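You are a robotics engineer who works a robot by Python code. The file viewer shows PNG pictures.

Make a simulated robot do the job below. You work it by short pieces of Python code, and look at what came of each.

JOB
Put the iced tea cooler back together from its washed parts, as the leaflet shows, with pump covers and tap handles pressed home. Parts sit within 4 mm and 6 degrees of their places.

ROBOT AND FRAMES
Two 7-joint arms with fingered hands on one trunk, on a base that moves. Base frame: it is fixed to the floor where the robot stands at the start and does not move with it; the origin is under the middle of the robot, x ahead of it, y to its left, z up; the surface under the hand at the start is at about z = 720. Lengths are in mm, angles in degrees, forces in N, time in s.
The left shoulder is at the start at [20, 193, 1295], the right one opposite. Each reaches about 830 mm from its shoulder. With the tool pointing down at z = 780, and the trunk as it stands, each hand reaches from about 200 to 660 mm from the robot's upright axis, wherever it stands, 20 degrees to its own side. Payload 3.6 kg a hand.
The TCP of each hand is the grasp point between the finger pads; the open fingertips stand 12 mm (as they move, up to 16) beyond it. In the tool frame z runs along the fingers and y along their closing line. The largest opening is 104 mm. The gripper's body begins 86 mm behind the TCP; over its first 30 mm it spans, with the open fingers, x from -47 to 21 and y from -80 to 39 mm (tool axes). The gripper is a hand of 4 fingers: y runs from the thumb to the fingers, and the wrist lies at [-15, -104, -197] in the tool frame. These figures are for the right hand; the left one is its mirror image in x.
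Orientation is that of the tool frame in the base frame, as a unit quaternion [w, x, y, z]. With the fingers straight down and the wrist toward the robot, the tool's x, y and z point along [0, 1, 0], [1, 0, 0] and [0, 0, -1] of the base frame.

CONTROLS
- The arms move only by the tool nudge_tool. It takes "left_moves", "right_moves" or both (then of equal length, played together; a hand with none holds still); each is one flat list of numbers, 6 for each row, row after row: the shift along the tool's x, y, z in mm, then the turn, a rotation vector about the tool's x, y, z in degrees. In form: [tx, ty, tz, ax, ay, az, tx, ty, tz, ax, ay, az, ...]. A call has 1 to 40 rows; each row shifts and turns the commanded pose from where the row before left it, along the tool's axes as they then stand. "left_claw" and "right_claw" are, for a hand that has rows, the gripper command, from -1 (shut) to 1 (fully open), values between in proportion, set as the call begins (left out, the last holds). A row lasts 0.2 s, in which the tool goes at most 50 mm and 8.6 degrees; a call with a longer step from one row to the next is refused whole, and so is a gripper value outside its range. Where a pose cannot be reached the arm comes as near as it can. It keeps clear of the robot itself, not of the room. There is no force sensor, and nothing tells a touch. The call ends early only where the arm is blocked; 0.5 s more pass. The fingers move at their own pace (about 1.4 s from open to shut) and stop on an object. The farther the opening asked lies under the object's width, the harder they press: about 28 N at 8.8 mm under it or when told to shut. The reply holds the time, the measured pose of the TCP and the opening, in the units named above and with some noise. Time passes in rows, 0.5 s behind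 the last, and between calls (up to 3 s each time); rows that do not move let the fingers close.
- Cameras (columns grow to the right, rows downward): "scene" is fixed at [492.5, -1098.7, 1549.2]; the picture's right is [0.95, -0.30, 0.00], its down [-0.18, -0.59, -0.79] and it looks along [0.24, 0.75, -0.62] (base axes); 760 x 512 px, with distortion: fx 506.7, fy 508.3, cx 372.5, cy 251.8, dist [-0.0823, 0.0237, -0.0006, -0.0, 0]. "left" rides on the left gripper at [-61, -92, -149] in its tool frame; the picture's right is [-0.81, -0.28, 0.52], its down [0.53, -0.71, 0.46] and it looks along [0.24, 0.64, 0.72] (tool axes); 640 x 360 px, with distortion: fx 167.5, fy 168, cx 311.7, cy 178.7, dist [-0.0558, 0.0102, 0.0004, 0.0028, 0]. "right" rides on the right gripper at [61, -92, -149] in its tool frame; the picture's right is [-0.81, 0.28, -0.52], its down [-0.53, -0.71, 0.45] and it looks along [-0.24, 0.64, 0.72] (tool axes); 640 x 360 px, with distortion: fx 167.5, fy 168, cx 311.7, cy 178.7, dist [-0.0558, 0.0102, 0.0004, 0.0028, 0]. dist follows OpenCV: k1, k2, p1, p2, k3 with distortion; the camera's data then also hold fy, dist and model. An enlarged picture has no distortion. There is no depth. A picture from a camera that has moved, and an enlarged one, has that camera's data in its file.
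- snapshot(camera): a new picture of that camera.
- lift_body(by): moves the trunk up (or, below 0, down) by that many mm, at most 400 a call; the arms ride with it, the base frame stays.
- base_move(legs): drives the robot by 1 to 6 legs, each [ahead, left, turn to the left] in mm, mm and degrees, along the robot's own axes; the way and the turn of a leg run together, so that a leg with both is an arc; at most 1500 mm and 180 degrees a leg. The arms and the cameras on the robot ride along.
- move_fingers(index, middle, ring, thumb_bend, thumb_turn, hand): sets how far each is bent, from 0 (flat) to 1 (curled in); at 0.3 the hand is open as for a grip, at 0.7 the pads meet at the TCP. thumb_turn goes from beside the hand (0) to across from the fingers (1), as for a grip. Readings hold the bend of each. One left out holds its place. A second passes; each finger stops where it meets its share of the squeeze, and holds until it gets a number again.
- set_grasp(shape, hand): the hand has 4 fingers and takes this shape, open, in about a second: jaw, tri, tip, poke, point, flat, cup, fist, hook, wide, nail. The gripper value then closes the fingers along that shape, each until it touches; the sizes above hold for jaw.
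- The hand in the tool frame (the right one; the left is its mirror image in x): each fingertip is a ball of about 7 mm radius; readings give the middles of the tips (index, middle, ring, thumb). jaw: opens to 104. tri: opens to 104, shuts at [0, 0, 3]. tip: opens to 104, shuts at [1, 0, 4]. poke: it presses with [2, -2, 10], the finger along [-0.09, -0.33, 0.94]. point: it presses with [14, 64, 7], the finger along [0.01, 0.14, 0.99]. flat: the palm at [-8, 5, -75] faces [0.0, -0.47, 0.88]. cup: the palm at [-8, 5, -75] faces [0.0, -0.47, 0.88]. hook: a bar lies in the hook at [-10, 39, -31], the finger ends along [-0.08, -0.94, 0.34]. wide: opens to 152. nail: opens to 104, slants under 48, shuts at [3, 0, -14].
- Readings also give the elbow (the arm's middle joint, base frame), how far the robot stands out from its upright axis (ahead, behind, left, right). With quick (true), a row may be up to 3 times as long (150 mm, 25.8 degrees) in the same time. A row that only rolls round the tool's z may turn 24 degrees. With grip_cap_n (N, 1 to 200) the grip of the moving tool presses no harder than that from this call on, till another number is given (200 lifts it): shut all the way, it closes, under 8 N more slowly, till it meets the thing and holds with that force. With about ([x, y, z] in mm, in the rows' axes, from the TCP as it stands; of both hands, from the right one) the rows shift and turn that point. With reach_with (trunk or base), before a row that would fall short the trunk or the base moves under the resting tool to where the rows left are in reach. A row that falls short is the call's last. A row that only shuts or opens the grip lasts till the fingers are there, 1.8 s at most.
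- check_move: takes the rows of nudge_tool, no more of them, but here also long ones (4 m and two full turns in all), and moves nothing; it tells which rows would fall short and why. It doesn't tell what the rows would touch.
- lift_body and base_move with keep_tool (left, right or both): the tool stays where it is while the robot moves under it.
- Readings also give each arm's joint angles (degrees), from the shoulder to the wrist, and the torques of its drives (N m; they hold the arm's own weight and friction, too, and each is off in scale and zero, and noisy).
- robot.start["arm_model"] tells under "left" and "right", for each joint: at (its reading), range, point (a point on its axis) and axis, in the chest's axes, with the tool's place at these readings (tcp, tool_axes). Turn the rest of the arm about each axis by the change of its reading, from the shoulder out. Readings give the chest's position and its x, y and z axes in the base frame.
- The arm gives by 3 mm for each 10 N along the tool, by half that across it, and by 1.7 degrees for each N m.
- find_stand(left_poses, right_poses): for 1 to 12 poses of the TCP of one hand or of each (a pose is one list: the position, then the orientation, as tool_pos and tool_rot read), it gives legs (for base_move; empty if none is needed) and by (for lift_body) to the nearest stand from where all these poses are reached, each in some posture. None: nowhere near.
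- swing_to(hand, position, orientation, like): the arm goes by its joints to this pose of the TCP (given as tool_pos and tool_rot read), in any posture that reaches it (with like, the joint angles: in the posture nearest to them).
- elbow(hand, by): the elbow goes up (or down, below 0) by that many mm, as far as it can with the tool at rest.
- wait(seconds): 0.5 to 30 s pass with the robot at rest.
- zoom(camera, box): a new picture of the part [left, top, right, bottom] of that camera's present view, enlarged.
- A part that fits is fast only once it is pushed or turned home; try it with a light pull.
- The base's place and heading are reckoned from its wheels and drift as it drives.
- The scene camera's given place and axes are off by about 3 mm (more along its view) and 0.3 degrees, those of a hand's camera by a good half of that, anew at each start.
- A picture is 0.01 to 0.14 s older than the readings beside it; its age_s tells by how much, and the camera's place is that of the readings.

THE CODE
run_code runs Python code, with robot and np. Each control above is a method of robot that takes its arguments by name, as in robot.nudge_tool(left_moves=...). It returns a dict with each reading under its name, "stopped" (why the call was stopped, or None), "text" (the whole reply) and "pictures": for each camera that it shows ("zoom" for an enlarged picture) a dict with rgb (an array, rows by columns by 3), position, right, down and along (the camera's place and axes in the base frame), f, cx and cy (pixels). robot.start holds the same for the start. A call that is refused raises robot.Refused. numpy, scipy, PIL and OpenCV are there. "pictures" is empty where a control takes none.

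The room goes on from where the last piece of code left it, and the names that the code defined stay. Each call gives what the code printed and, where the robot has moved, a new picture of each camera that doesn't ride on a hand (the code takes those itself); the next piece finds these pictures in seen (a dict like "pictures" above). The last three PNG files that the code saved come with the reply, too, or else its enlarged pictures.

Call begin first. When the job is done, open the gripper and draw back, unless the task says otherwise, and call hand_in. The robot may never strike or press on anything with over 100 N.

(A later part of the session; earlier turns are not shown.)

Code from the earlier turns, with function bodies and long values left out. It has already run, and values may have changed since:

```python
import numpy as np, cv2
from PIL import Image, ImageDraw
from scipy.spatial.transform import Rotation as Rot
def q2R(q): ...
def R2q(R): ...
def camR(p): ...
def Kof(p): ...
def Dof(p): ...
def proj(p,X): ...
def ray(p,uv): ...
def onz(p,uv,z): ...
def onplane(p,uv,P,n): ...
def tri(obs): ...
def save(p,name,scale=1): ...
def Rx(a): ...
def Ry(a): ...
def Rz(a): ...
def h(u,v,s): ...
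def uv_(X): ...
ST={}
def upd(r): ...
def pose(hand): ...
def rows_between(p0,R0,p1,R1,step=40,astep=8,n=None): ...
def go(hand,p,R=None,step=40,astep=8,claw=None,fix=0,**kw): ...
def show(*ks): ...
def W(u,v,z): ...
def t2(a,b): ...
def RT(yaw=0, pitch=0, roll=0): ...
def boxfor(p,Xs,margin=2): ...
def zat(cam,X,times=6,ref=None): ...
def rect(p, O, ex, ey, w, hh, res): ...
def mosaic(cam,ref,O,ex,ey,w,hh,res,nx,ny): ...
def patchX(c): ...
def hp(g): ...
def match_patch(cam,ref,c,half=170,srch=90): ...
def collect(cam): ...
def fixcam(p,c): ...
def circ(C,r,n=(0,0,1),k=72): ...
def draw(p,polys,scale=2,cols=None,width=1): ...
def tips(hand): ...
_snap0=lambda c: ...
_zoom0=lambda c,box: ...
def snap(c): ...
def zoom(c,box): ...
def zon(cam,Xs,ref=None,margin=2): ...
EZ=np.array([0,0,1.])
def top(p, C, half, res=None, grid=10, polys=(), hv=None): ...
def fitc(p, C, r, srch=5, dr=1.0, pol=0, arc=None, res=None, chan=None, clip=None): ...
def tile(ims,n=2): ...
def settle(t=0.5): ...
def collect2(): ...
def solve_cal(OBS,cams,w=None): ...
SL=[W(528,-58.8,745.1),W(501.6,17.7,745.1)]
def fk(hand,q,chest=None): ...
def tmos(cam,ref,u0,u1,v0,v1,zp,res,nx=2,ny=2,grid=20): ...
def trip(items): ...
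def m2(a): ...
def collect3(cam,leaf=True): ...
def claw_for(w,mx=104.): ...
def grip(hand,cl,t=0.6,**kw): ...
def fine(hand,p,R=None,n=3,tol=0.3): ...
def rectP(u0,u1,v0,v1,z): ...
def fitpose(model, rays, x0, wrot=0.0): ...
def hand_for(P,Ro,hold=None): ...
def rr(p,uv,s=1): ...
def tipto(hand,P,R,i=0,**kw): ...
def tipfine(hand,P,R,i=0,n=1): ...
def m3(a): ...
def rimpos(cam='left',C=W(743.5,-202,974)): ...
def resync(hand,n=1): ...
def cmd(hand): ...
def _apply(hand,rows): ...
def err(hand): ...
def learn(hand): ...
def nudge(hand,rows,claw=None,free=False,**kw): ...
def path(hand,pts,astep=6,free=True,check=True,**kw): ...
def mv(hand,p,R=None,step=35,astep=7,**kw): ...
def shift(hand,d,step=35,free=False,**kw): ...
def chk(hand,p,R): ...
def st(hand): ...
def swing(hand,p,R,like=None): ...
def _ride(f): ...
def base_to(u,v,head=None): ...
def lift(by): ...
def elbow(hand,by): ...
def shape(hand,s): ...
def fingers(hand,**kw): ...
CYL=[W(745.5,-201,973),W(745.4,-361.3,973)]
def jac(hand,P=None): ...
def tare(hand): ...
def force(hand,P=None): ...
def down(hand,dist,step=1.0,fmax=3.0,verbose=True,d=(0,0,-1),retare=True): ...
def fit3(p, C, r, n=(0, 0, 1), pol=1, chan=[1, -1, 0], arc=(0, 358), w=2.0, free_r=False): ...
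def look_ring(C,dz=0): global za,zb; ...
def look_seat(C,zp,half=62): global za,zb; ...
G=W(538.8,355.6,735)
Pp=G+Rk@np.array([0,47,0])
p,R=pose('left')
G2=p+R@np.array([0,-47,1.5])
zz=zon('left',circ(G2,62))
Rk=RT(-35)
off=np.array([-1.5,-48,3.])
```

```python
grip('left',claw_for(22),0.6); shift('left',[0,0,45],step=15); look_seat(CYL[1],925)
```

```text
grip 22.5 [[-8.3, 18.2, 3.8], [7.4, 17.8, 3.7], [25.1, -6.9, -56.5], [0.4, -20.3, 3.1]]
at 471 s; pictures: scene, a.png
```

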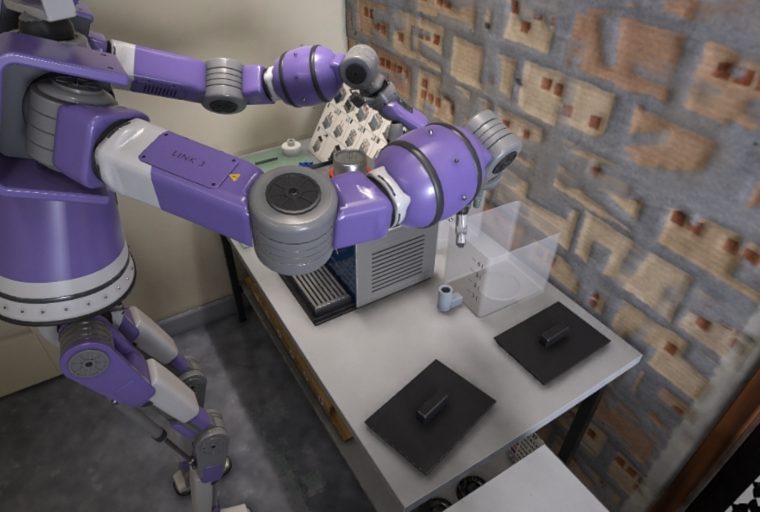

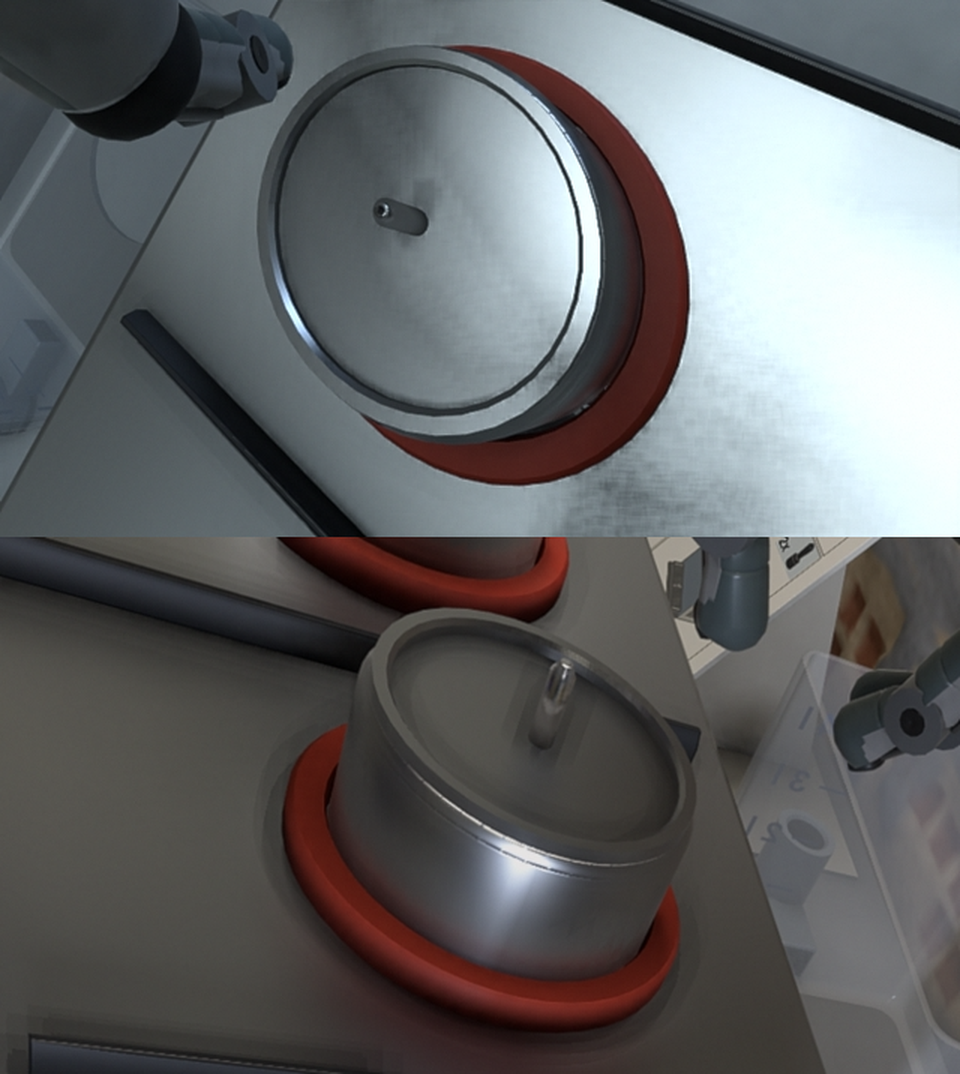

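```python
Rk=RT(-35); S=SL[0].copy()
path('left',[(W(600,-130,1030),Rk,35),(W(530,-59,900),Rk,35),(S+[0,0,35],Rk,25)],claw=claw_for(30)); st('left'); print(ST['left_fingertips'])
def seec(C,r,srch=5,dr=0.5,pol=-1,cam='left',half=None,**kw):
    zz=zon(cam,circ(C,(half or r+srch+3))); c,r_,s=fitc(zz,C,r,srch,dr,pol=pol,**kw); p,R=pose('left'); print('seen',uv_(c),round(r_,2),round(s,2),'in tool',R.T@(c-p))
    hf=half or r+srch+3
    return c,top(zz,C,hf,2*hf/500,5 if hf<30 else 10,[circ(c,r_)])
c,im=seec(S,6.9); save(im,'a.png')
```

```text
left [525.8 -58.7 781.8] err [-1.7  0.1  1.4] [ 0.1  0.1 -0.2] w 29.1 q [ 13  56 -38 102  49 -31  -4] elb [ 222  138 1108]
[[-7.7, 22.0, 3.6], [8.0, 21.8, 4.0], [25.1, -6.9, -56.5], [-0.2, -23.3, 3.1]]
seen [527.4 -59.8 745.1] 6.99 0.7 in tool [-0.   2.  36.7]
at 475 s; pictures: scene, a.png
```

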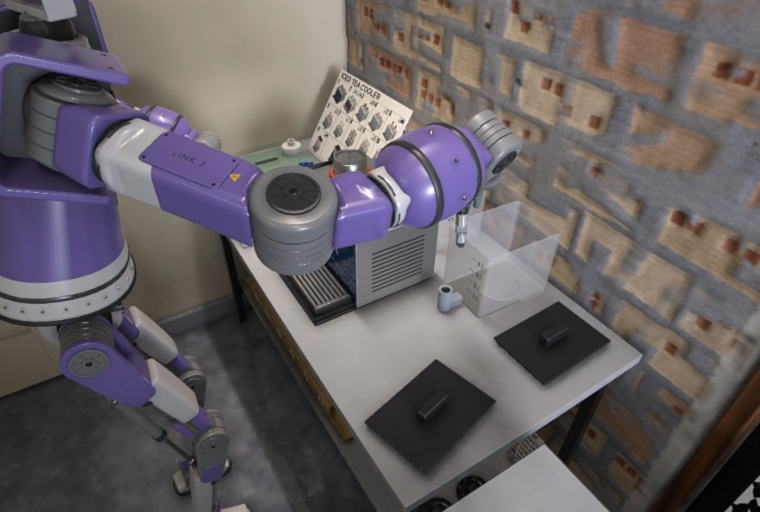

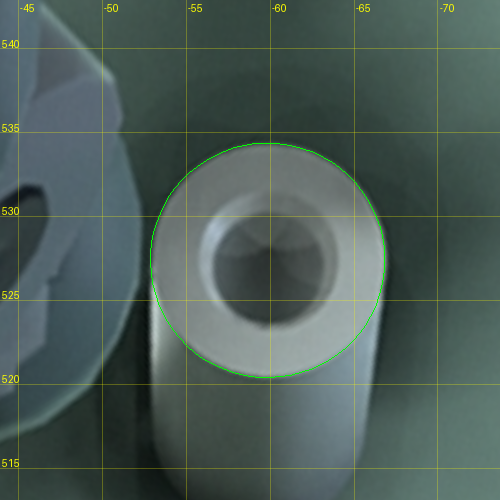

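```python
def center_on(C,r,want=(0,1),tol=0.7,tries=4,srch=4,gain=0.8,**kw):
    for k in range(tries+1):
        c,im=seec(C,r,srch,**kw); p,R=pose('left'); t=R.T@(c-p); e=np.array([t[0]-want[0],t[1]-want[1],0])
        if np.linalg.norm(e)<tol or k==tries: return c,im
        d=R@e*gain; d[2]=0; shift('left',d,step=1.0,check=False); C=c
mv('left',c+[0,0,12],Rk,step=8); mv('left',c+[0,0,-1.5],Rk,step=4); st('left')
c,im=center_on(c,6.95); st('left'); P0=pose('left')
grip('left',-1,1.5,grip_cap_n=5)
A=snap('left'); z1=zat('left',pose('left')[0],6,A)
shift('left',[0,0,25],step=6); settle(1); print(ST['left_fingertips'])
z2=zat('left',pose('left')[0],6,A if 0 else None)
save(tile([z1['rgb'],z2['rgb']],1),'a.png',1.7)
```

```text
left [529.1 -59.3 743.4] err [ 1.5  0.5 -0.2] [ 0.1  0.1 -0.2] w 29.1 q [ 15  52 -42  93  50 -27  -9] elb [ 230  121 1092]
seen [527.9 -59.1 745.1] 7.13 0.47 in tool [-0.6 -1.  -1.7]
seen [524.9 -60.4 745.1] 6.92 0.48 in tool [-2.8 -0.1 -1.1]
seen [527.7 -60.2 745.1] 7.13 0.47 in tool [ 1.3  3.2 -2.2]
seen [529.  -59.9 745.1] 7.14 0.45 in tool [ 1.   1.2 -0.6]
seen [528.6 -59.8 745.1] 7.14 0.46 in tool [ 0.9  0.9 -0.7]
left [527.4 -60.  744.4] err [0.8 0.2 0.8] [ 0.1  0.1 -0.1] w 29.1 q [ 15  52 -42  94  50 -27  -8] elb [ 224  121 1087]
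grip 7.4 [[-7.8, 8.0, 3.6], [9.2, 10.6, 4.1], [24.7, -5.4, -60.6], [-0.1, -12.1, 3.0]]
[[-8.7, 8.1, 3.1], [9.2, 10.6, 4.1], [24.7, -5.4, -60.6], [1.4, -12.3, 3.1]]
at 485 s; pictures: scene, a.png
```

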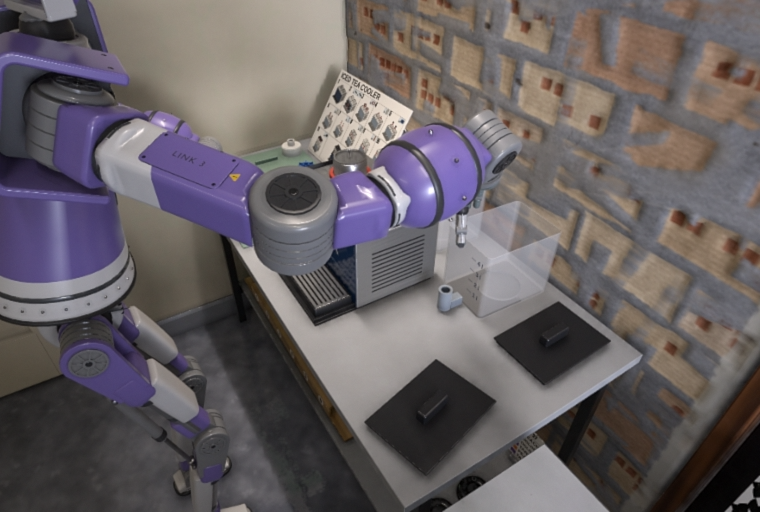

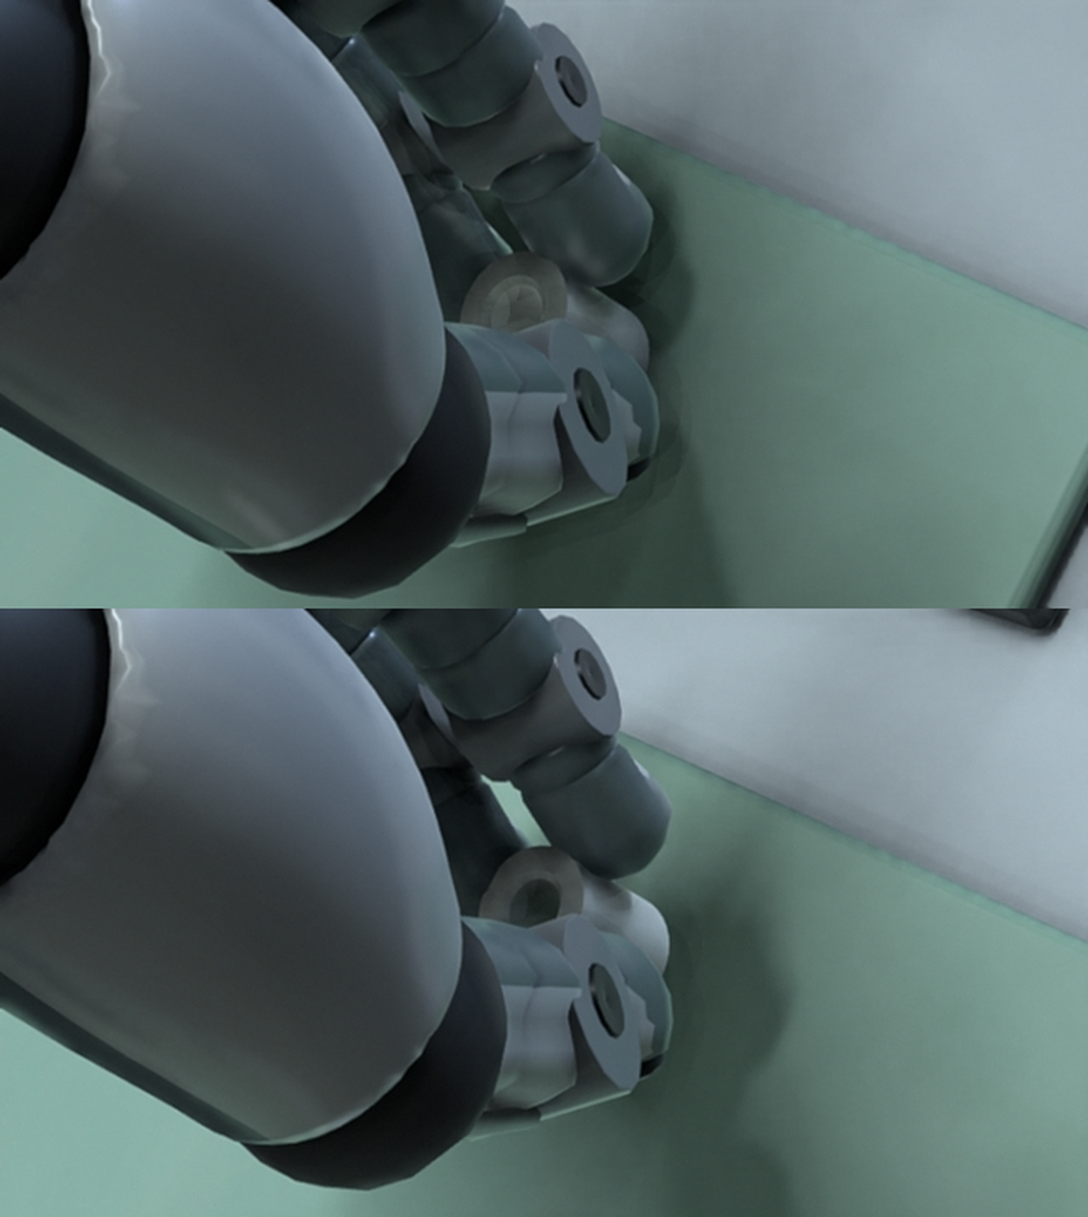

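```python
PIN=[W(745.3,-201.2,993.4),W(745.2,-361.5,993.4)]
def sideview(p,C,z0,z1,half=20,res=0.1,polys=(),grid=5):
    d=np.array(C)-p['position']; d[2]=0; d/=np.linalg.norm(d); rgt=np.array([d[1],-d[0],0])
    O=np.r_[C[:2],z1]-rgt*half; im=Image.fromarray(rect(p,O,rgt,-EZ,2*half,z1-z0,res)); dr=ImageDraw.Draw(im,'RGBA')
    for s in np.arange(-np.floor(half/grid)*grid,half,grid):
        x=(s+half)/res; dr.line([x,0,x,im.height],fill=(255,255,0,150 if s==0 else 50)); dr.text((x+2,2),'%g'%s,fill='yellow')
    for z_ in np.arange(np.ceil(z0/grid)*grid,z1,grid):
        y=(z1-z_)/res; dr.line([0,y,im.width,y],fill=(255,255,0,35)); dr.text((2,y-11),'%g'%z_,fill='yellow')
    o=p['position']
    for i,P in enumerate(polys):
        P=np.atleast_2d(P); P=o+(P-o)*(((O-o)@d)/((P-o)@d))[:,None]
        dr.line([((a-O)@rgt/res,(z1-a[2])/res) for a in P],fill=[(0,255,0,255),(255,0,255,255),(0,255,255,255)][i%3])
    dr.text((5,im.height-14),'%s right=(u %.2f, v %.2f) elev %.0f'%(p['cam'],*uv_(rgt)[:2],np.degrees(np.arctan2(o[2]-C[2],np.linalg.norm((o-C)[:2])))),fill='white')
    return np.array(im),rgt
SV={}
def sides(C,z0,z1,half=20,res=0.08,cams=('left','right'),polys=(),grid=5,name='a.png',gamma=0.8):
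    ims=[]
    for cam in cams:
        ref=snap(cam); pts=np.vstack([circ(np.r_[C[:2],z0],half*0.8),circ(np.r_[C[:2],z1],half*0.8)]); zz=zon(cam,pts,ref)
        zz['rgb']=(255*(zz['rgb']/255.)**gamma).astype(np.uint8)
        im,rg=sideview(zz,C,z0,z1,half,res,polys,grid); ims.append(im); SV[cam]=(zz,rg,np.array(C))
    save(tile(ims,len(cams)),name)
def solve2(offs):
    A_=np.array([SV[c][1][:2] for c in offs]); return np.r_[np.linalg.lstsq(A_,np.array(list(offs.values())),rcond=None)[0],0]
path('left',[(W(530,-59,1000),Rk,35),(W(600,-150,1050),Rk,35),(PIN[1]+[0,0,55],Rk,30),(PIN[1]+[0,0,28],Rk,7)]); st('left'); print(ST['left_fingertips'])
mv('right',W(740,-560,1020),RT(55)); st('right')
sides(PIN[1],965,1040)
```

```text
left [ 748.1 -362.2 1021.2] err [ 2.6 -0.6 -0.2] [ 0.1  0.1 -0.1] w 0.0 q [ 70   7 -51  74  40 -73  13] elb [ 473  -94 1144]
[[-9.5, 3.4, 3.5], [9.0, 2.9, 2.6], [24.8, -4.7, -64.1], [-0.6, -4.8, 1.6]]
right [ 741.6 -560.1 1018.5] err [ 1.2 -0.1 -1.1] [-0.1  0.1  0. ] w 103.9 q [ 77  47 -61  68  95 -65 -44] elb [ 411 -706 1210]
at 492 s; pictures: scene, a.png
```

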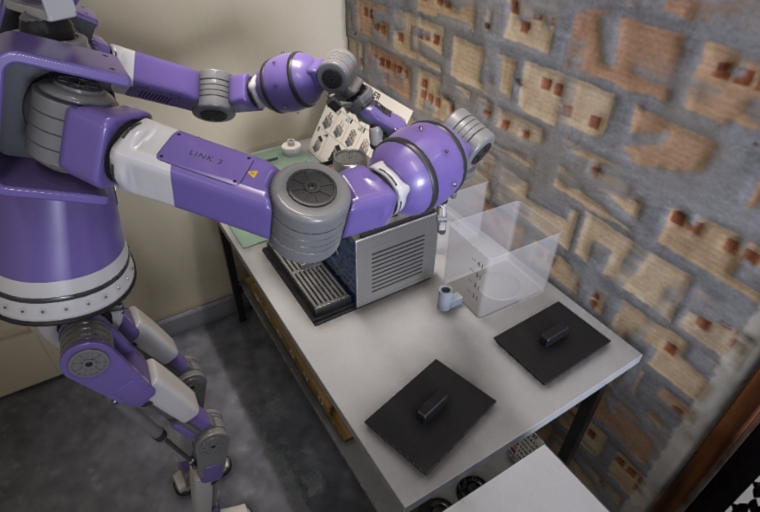

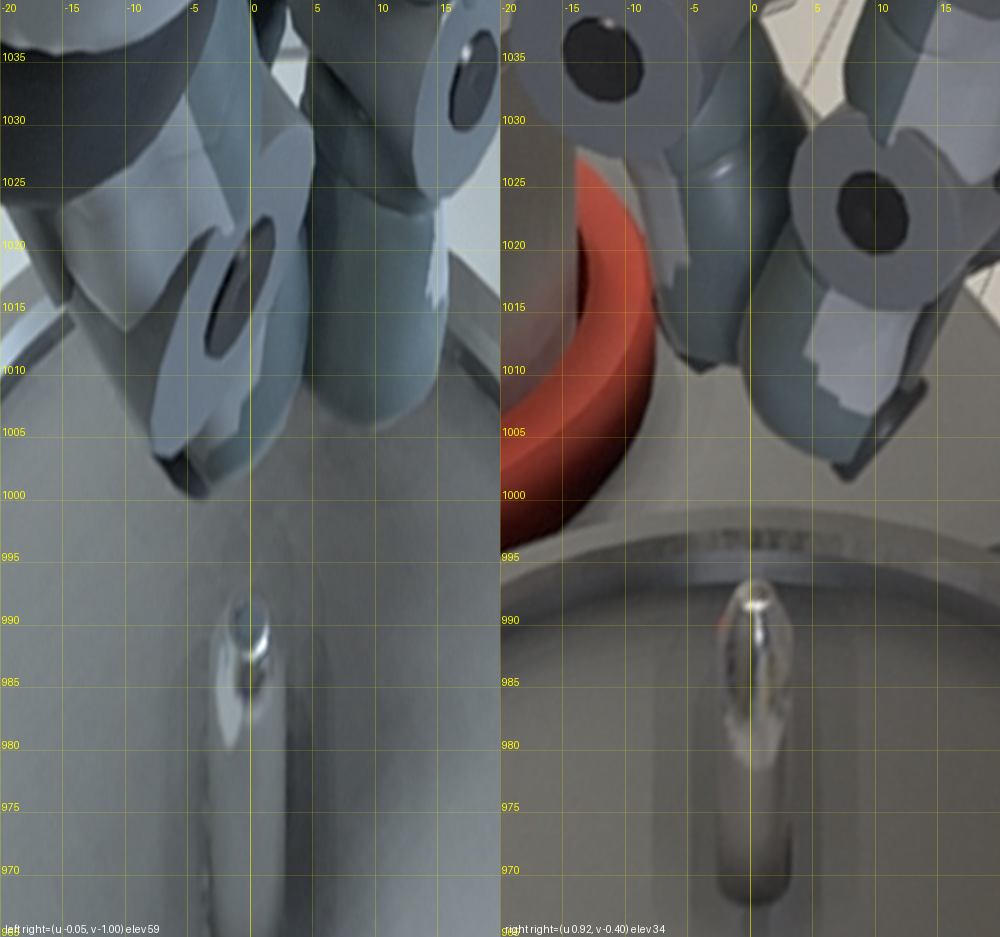

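```python
shift('left',[0,0,30]); mv('left',W(640,-60,1060),RT(-20),claw=claw_for(40)); settle()
A=snap('left'); save(A,'l.png',2)
save(tmos('left',A,440,880,-460,200,730,0.5,4,3),'a.png')
```

```text
at 495 s; pictures: scene, l.png, a.png
```

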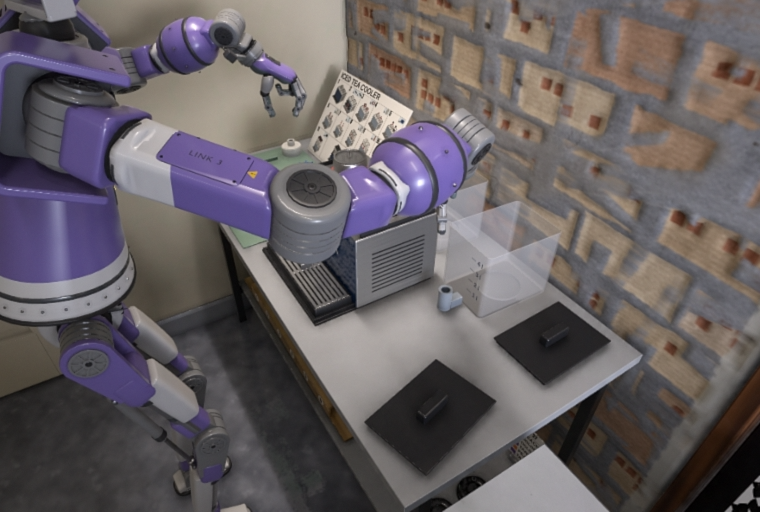

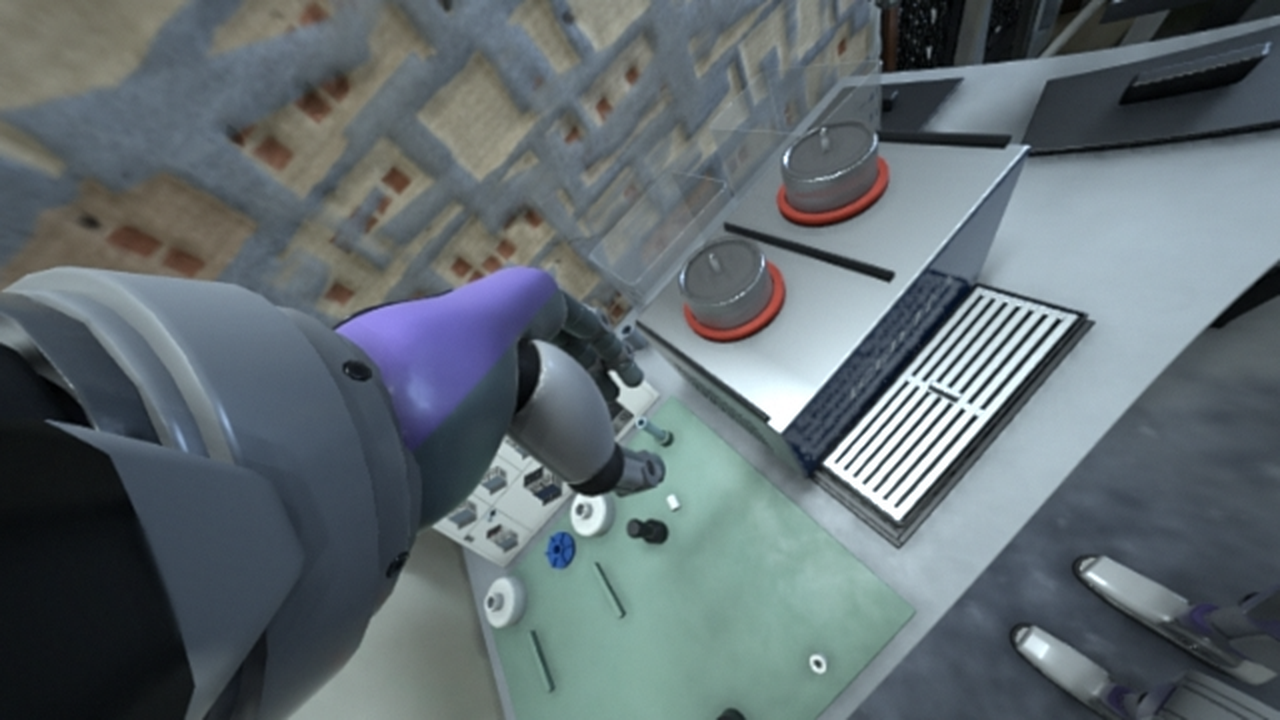

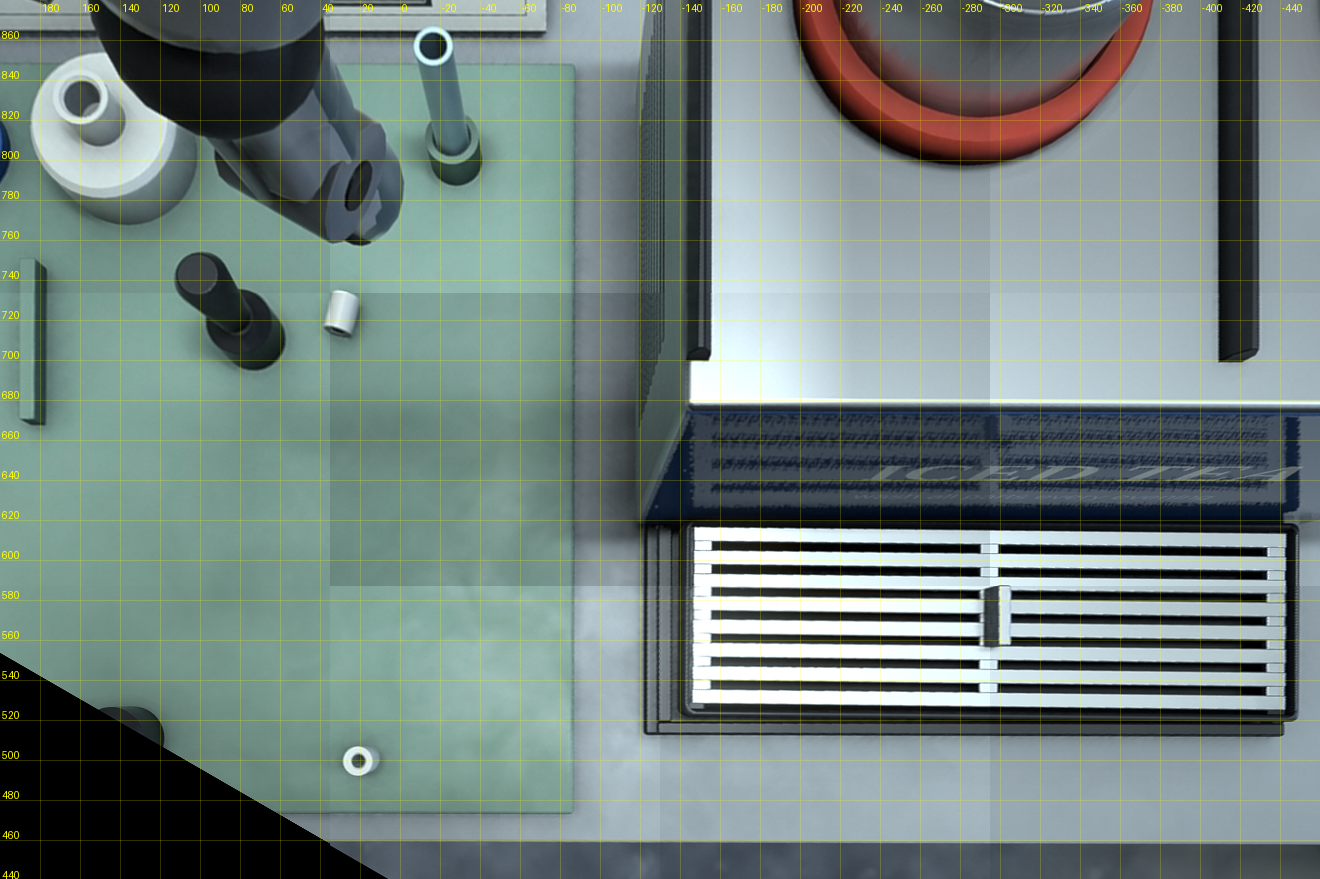

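```python
shape('left','tip'); Rk=RT(-35); S=SL[1].copy()
path('left',[(W(520,10,900),Rk,35),(S+[0,0,40],Rk,25)],claw=claw_for(30)); settle(1); st('left'); print(ST['left_fingertips'])
c,im=seec(S,6.95)
mv('left',c+[0,0,10],Rk,step=8); mv('left',c+[0,0,-5],Rk,step=4); st('left')
c,im=center_on(c,6.95,want=(0,-0.7)); st('left'); print(ST['left_fingertips']); save(im,'a.png')
```

```text
left [501.1  16.8 785.5] err [-0.5 -0.8  0.3] [-0.1 -0.  -0.1] w 31.4 q [  5  67 -35  99  70 -21 -22] elb [ 204  170 1154]
[[0.2, 21.7, 4.3], [9.4, -3.6, -46.8], [24.7, -7.0, -54.4], [-0.5, -22.7, 3.4]]
seen [500.   17.2 745.1] 6.92 0.69 in tool [-0.3 -1.2 40.4]
left [499.8  17.4 740.8] err [-0.2  0.2  0.6] [-0.1 -0.  -0. ] w 31.4 q [  8  60 -38  90  77 -19 -34] elb [ 208  153 1122]
seen [499.8  17.7 745.1] 7.04 0.44 in tool [ 0.2 -0.1 -4.3]
left [499.8  17.4 740.8] err [-0.2  0.2  0.6] [-0.1 -0.  -0. ] w 31.4 q [  8  60 -38  90  77 -19 -34] elb [ 208  153 1122]
[[0.2, 21.7, 4.3], [9.4, -3.6, -46.8], [24.7, -7.0, -54.4], [-0.5, -22.7, 3.4]]
at 502 s; pictures: scene, a.png
```

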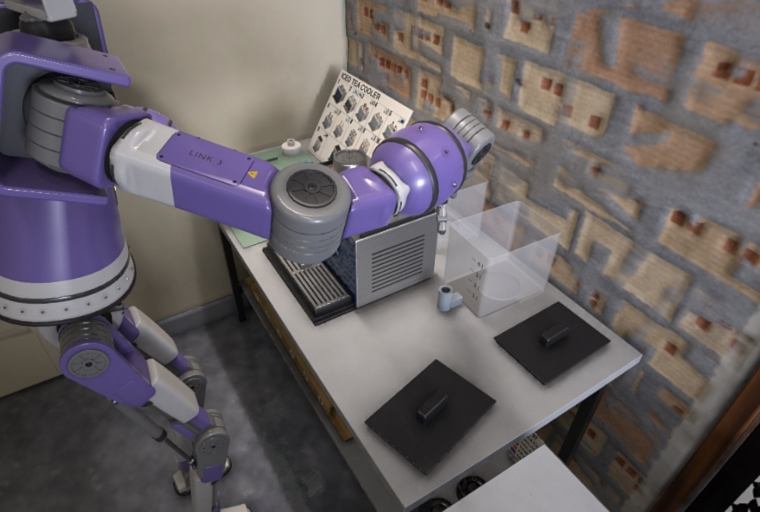

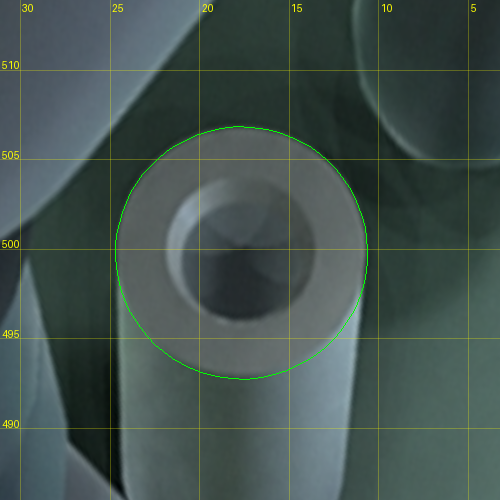

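```python
shift('left',[0,0,-1.2]); st('left')
grip('left',-1,1.5,grip_cap_n=6); ims=[]
def tipz(): return zat('left',pose('left')[0],6)['rgb'][60:330,180:480]
ims.append(tipz())
shift('left',[0,0,5],step=2.5); print(ST['left_fingertips'][::3]); ims.append(tipz())
mv('left',W(610,40,745),Rk,step=20); print(ST['left_fingertips'][::3]); ims.append(tipz())
for k in range(5):
    settle(3); print(ST['clock'],ST['left_gripper_width'],ST['left_fingertips'][::3]); ims.append(tipz())
save(tile(ims,4),'a.png',1.25)
```

```text
left [499.9  17.5 739.7] err [-0.1  0.3  0.7] [-0.1  0.1 -0. ] w 31.4 q [  9  60 -39  89  78 -19 -34] elb [ 208  149 1122]
grip 11.4 [[-0.8, 11.6, 4.1], [9.2, -2.6, -52.7], [24.9, -6.0, -61.4], [-0.5, -12.0, 3.0]]
[[-0.8, 11.6, 4.1], [-0.5, -12.0, 3.0]]
[[-1.6, 10.7, 4.0], [-0.1, -11.9, 1.9]]
511.6 11.1 [[-1.6, 10.7, 4.0], [-0.8, -10.9, 1.9]]
514.6 11.1 [[-1.6, 10.7, 4.0], [-0.8, -10.9, 1.9]]
517.6 11.1 [[-1.6, 10.7, 4.0], [-0.8, -10.9, 1.9]]
520.6 11.1 [[-1.6, 10.7, 4.0], [-0.8, -10.9, 1.9]]
523.6 11.4 [[-1.6, 10.7, 4.0], [-0.5, -12.4, 1.9]]
at 524 s; pictures: scene, a.png
```

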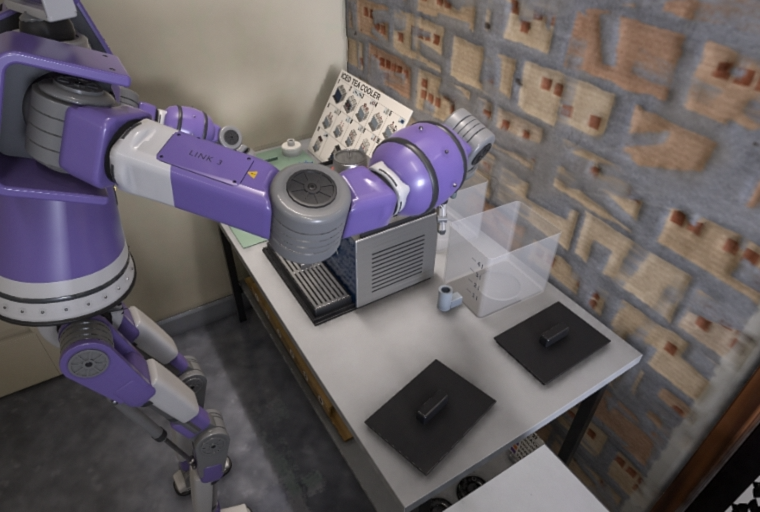

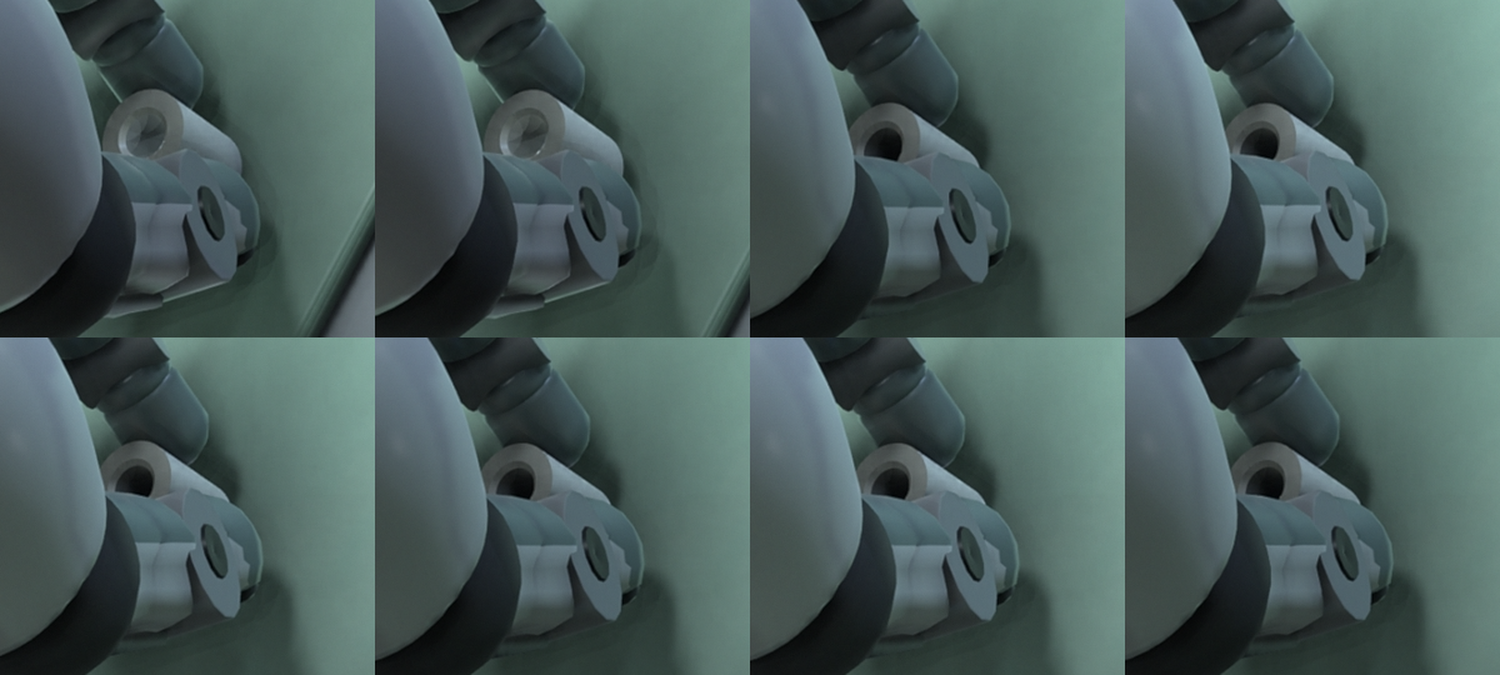

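```python
ims=[tipz()]
shift('left',[0,0,15],step=5); ims.append(tipz())
for d in [W(0,0,70),W(0,0,-70),W(35,35,0),W(-35,-35,0),W(35,-35,0),W(-35,35,0)]:
    shift('left',d,step=36); print(ST['left_gripper_width'],ST['left_fingertips'][::3]); ims.append(tipz())
save(tile(ims,4),'a.png',1.25)
```

```text
7.8 [[-1.6, 10.7, 4.0], [-0.1, -11.9, 2.9]]
7.9 [[-1.4, 10.0, 4.3], [-0.6, -10.8, 2.4]]
7.9 [[-1.4, 10.0, 4.3], [-0.6, -10.8, 2.4]]
7.8 [[-1.4, 10.0, 4.3], [0.5, -11.1, 3.0]]
7.3 [[-1.2, 11.0, 4.0], [-1.1, -11.0, 3.0]]
7.3 [[-1.2, 11.0, 4.0], [-1.1, -11.0, 3.0]]
at 530 s; pictures: scene, a.png
```

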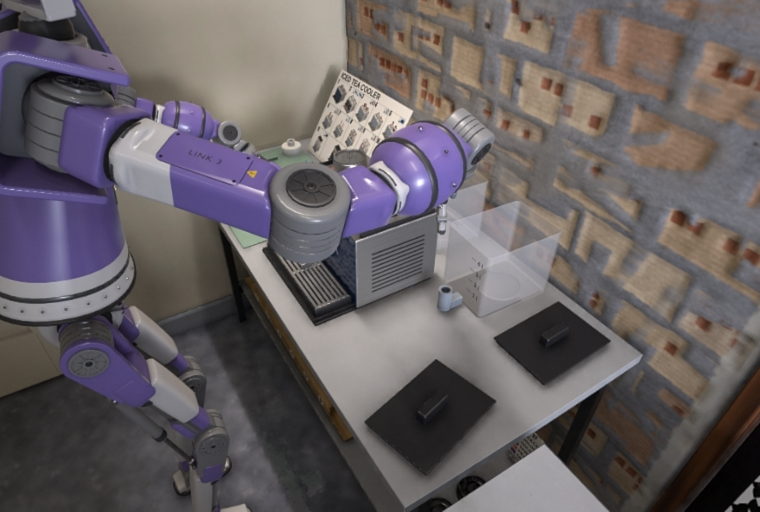

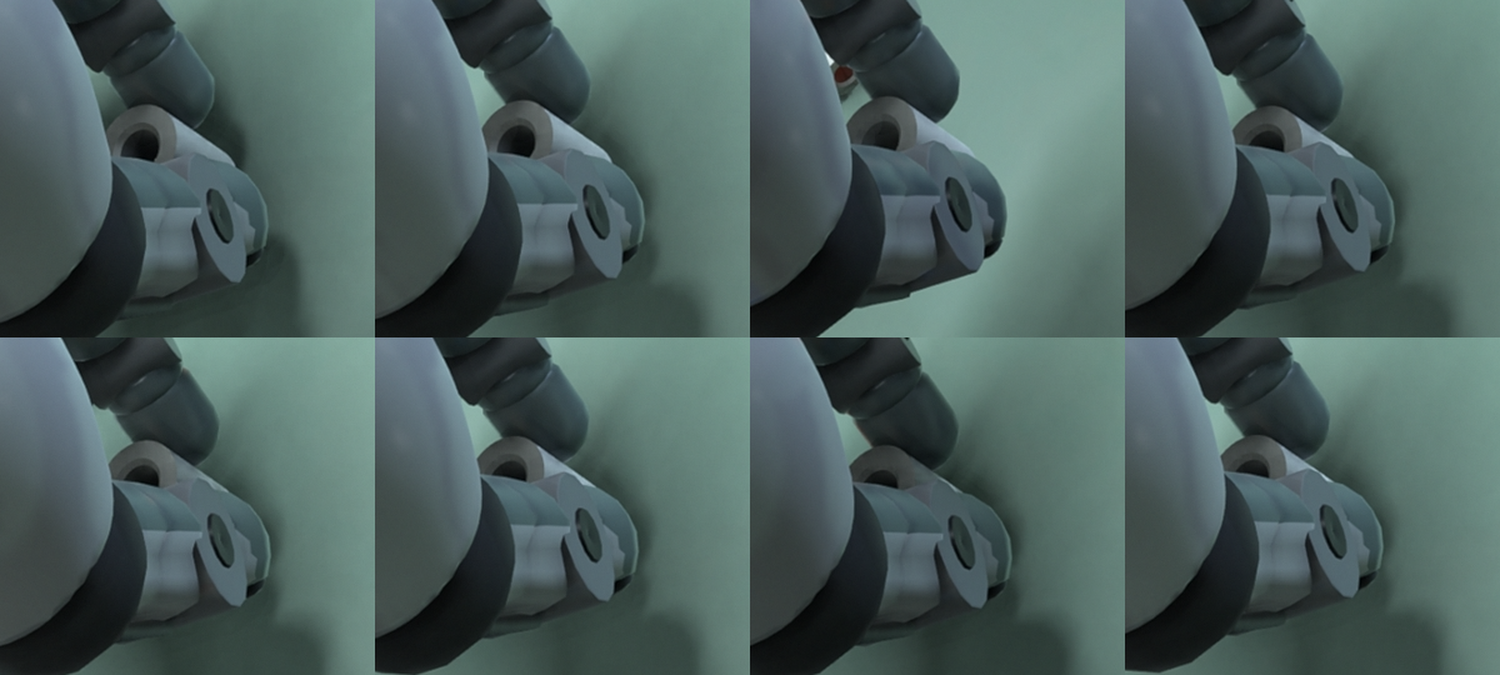

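```python
mv('right',W(620,-620,950),RT(20)); mv('right',W(480,-700,850),RT(0)); st('right')
p=pose('left')[0]; zz=zat('scene',p,6); save(zz['rgb'][130:380,230:530],'c.png',3)
sides(p,735,785,cams=('left','scene'))
```

```text
right [ 481.7 -701.6  849.8] err [ 1.4 -1.4 -0.2] [-0.2 -0.2  0.4] w 103.9 q [ 30  89 -72 114  -2 -24  91] elb [ 213 -810 1264]
at 534 s; pictures: scene, c.png, a.png
```

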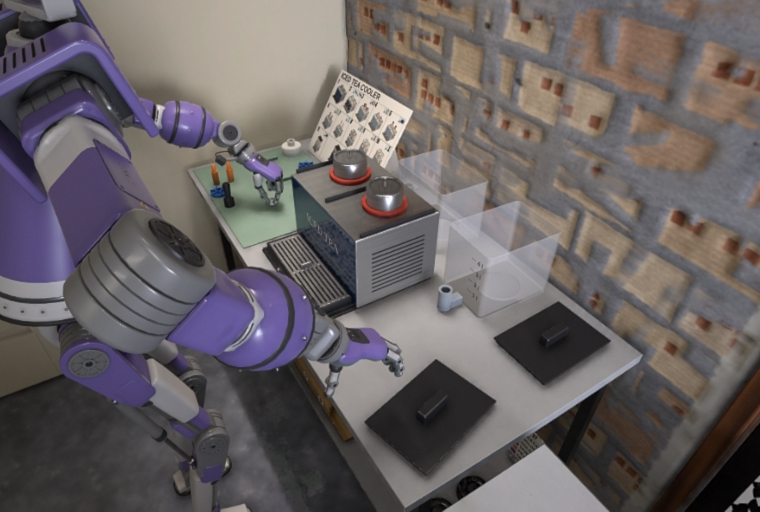

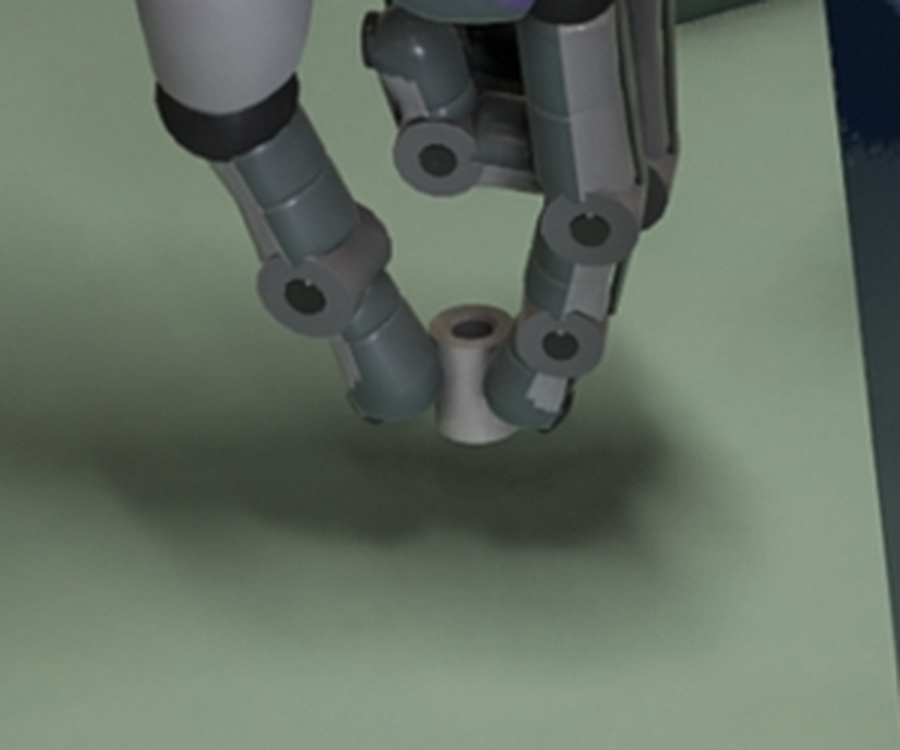

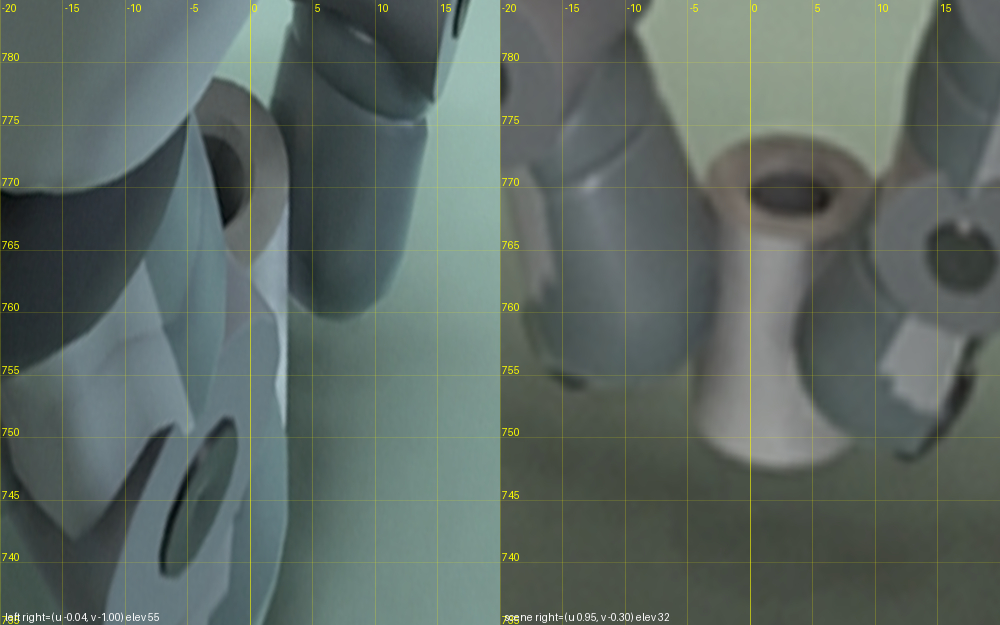

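```python
mv('left',np.r_[cmd('left')[0][:2],745],step=4); down('left',8,1.5,1.5)
grip('left',claw_for(30),0.6); shift('left',[0,0,35],step=8)
shape('left','tri'); grip('left',claw_for(30),0.8)
S=np.r_[pose('left')[0][:2],745.1]+Rk@np.array([4,0,0]); c,im=seec(S,6.95,7); save(im,'a.png')
```

```text
cmd z 743.5 z 745.7 err [-0.3 -0.5  2.2] F [-0.3  0.2  0.5]
  cmd z 742.0 z 742.4 err [ 0.3 -0.6  0.4] F [ 0.1 -0.3  0.9]
  cmd z 740.5 z 740.8 err [ 0.8 -0.1  0.3] F [-0.2 -0.1  0. ]
  cmd z 739.0 z 739.1 err [0.8 0.  0.1] F [ 0.1 -0.2  2.1]
grip 29.0 [[0.2, 21.9, 4.3], [8.3, -3.8, -47.6], [25.2, -6.7, -56.5], [0.0, -23.0, 3.7]]
grip 31.4 [[-7.5, 21.2, 4.3], [8.9, 21.9, 4.0], [24.6, -6.8, -55.4], [0.4, -22.6, 3.5]]
seen [614.   44.7 745.1] 6.92 0.52 in tool [ 5.7  0.5 31.5]
at 545 s; pictures: scene, a.png
```

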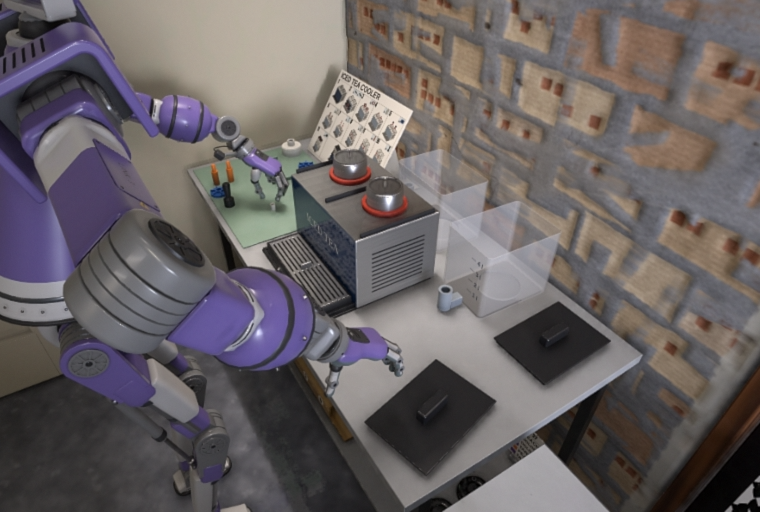

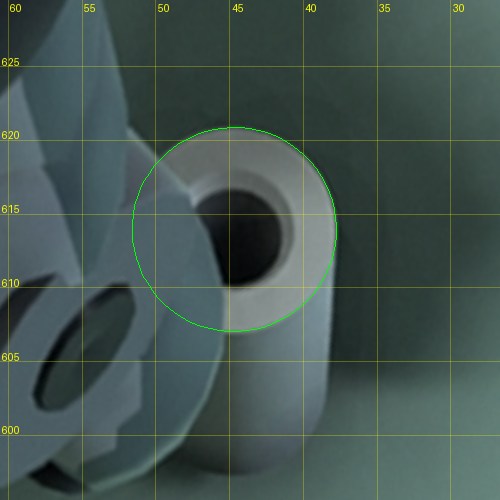

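```python
lib8=r'''
def smooth_rows(p0,R0,p1,R1,vmax=12,amax=3,ramp=5):
    rv=Rot.from_matrix(R0.T@R1).as_rotvec(); ang=np.degrees(np.linalg.norm(rv)); d=np.linalg.norm(p1-p0)
    need=max(d/vmax,ang/amax); n=max(2,int(np.ceil(max(need+ramp,0) if need>ramp else 2*np.sqrt(need*ramp))))
    k=np.arange(n)+.5; rp=min(ramp,n/2.); w=np.minimum(1,np.minimum(k,n-k)/rp); w/=w.sum()
    rows=[];R=R0.copy()
    for wi in w:
        rows+=list(R.T@((p1-p0)*wi))+list(np.degrees(rv*wi)); R=R@Rot.from_rotvec(rv*wi).as_matrix()
    return [float(x) for x in rows]
def sm(hand,p,R=None,v=12,a=3,free=True,guard=None,**kw):
    p0,R0=cmd(hand); p=np.array(p,float); R=R0 if R is None else R
    rv=Rot.from_matrix(R0.T@R).as_rotvec(); m=int(np.ceil(max(np.linalg.norm(p-p0)/v,np.degrees(np.linalg.norm(rv))/a,1e-3)/34.))
    for i in range(1,m+1):
        pa,Ra=cmd(hand); rows=smooth_rows(pa,Ra,p0+(p-p0)*i/m,R0@Rot.from_rotvec(rv*i/m).as_matrix(),v,a)
        c=robot.check_move(**{hand+'_moves':rows})['text']
        if not c.startswith('every'): raise RuntimeError(c[:420])
        r=nudge(hand,rows,free=free,**kw)
        if r['stopped']: raise RuntimeError('stopped')
        if guard is not None and ST[hand+'_gripper_width']<guard: raise RuntimeError('grip width %.1f'%ST[hand+'_gripper_width'])
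    return r
def sms(hand,d,**kw): return sm(hand,cmd(hand)[0]+np.array(d,float),**kw)
'''
open('lib8.py','w').write(lib8); exec(lib8)
mv('left',c+[0,0,10],Rk,step=8); mv('left',c+[0,0,-6],Rk,step=4)
c,im=center_on(c,6.95,want=(0,0.5)); st('left')
grip('left',-1,1.5,grip_cap_n=10); ims=[tipz()]
sms('left',[0,0,18]); ims.append(tipz()); print(ST['left_gripper_width'],ST['left_fingertips'])
for d in [W(0,0,50),W(0,0,-50),W(0,80,0),W(0,-80,0)]:
    sms('left',d); print(ST['left_gripper_width'],ST['left_fingertips']); ims.append(tipz())
for d in [W(0,0,35),W(0,0,-35),W(35,35,0),W(-35,-35,0),W(35,-35,0),W(-35,35,0)]:
    shift('left',d,step=36); print(ST['left_gripper_width'],ST['left_fingertips']); ims.append(tipz())
    if ST['left_gripper_width']<3: break
save(tile(ims,4),'a.png',1.25)
```

```text
seen [614.8  44.9 745.1] 6.98 0.67 in tool [ 0.8  0.7 -6.6]
seen [616.5  45.  745.1] 6.99 0.7 in tool [ 0.5  1.2 -4.6]
seen [616.1  44.8 745.1] 6.99 0.69 in tool [ 0.1  0.9 -4.5]
left [615.4  45.2 740.6] err [0.2 0.1 1.5] [-0.1 -0.  -0. ] w 31.4 q [ 30  46 -38  62  91 -35 -57] elb [ 287  104 1081]
grip 8.8 [[-8.9, 8.8, 4.6], [8.6, 8.2, 3.3], [24.0, -4.8, -65.9], [-0.6, -10.5, 2.7]]
8.1 [[-7.4, 8.2, 4.1], [7.9, 7.9, 2.8], [24.8, -4.1, -66.4], [0.2, -12.0, 1.5]]
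8.1 [[-7.4, 8.2, 4.1], [7.9, 7.9, 2.8], [24.8, -4.1, -66.4], [0.2, -12.0, 1.5]]
7.8 [[-7.4, 8.2, 4.1], [8.9, 8.0, 4.2], [24.8, -4.1, -66.4], [0.2, -12.0, 1.5]]
8.1 [[-8.5, 6.9, 3.3], [8.7, 7.7, 2.7], [24.8, -4.1, -66.4], [0.2, -12.0, 1.5]]
6.9 [[-8.5, 6.9, 3.3], [9.9, 7.8, 3.5], [24.8, -4.1, -66.4], [-0.1, -10.5, 2.0]]
6.8 [[-8.5, 6.9, 3.3], [9.9, 7.8, 3.5], [24.8, -4.1, -66.4], [-0.1, -10.5, 2.0]]
6.8 [[-8.5, 6.9, 3.3], [9.9, 7.8, 3.5], [24.8, -4.1, -66.4], [-0.1, -10.5, 2.0]]
6.8 [[-8.5, 6.9, 3.3], [9.9, 7.8, 3.5], [24.8, -4.1, -66.4], [-0.1, -10.5, 2.0]]
6.8 [[-8.5, 6.9, 3.3], [9.9, 7.8, 3.5], [24.8, -4.1, -66.4], [-0.1, -10.5, 2.0]]
6.8 [[-8.5, 6.9, 3.3], [9.9, 7.8, 3.5], [24.8, -4.1, -66.4], [-0.1, -10.5, 2.0]]
6.8 [[-8.5, 6.9, 3.3], [9.9, 7.8, 3.5], [24.8, -4.1, -66.4], [-0.1, -10.5, 2.0]]
at 567 s; pictures: scene, a.png
```

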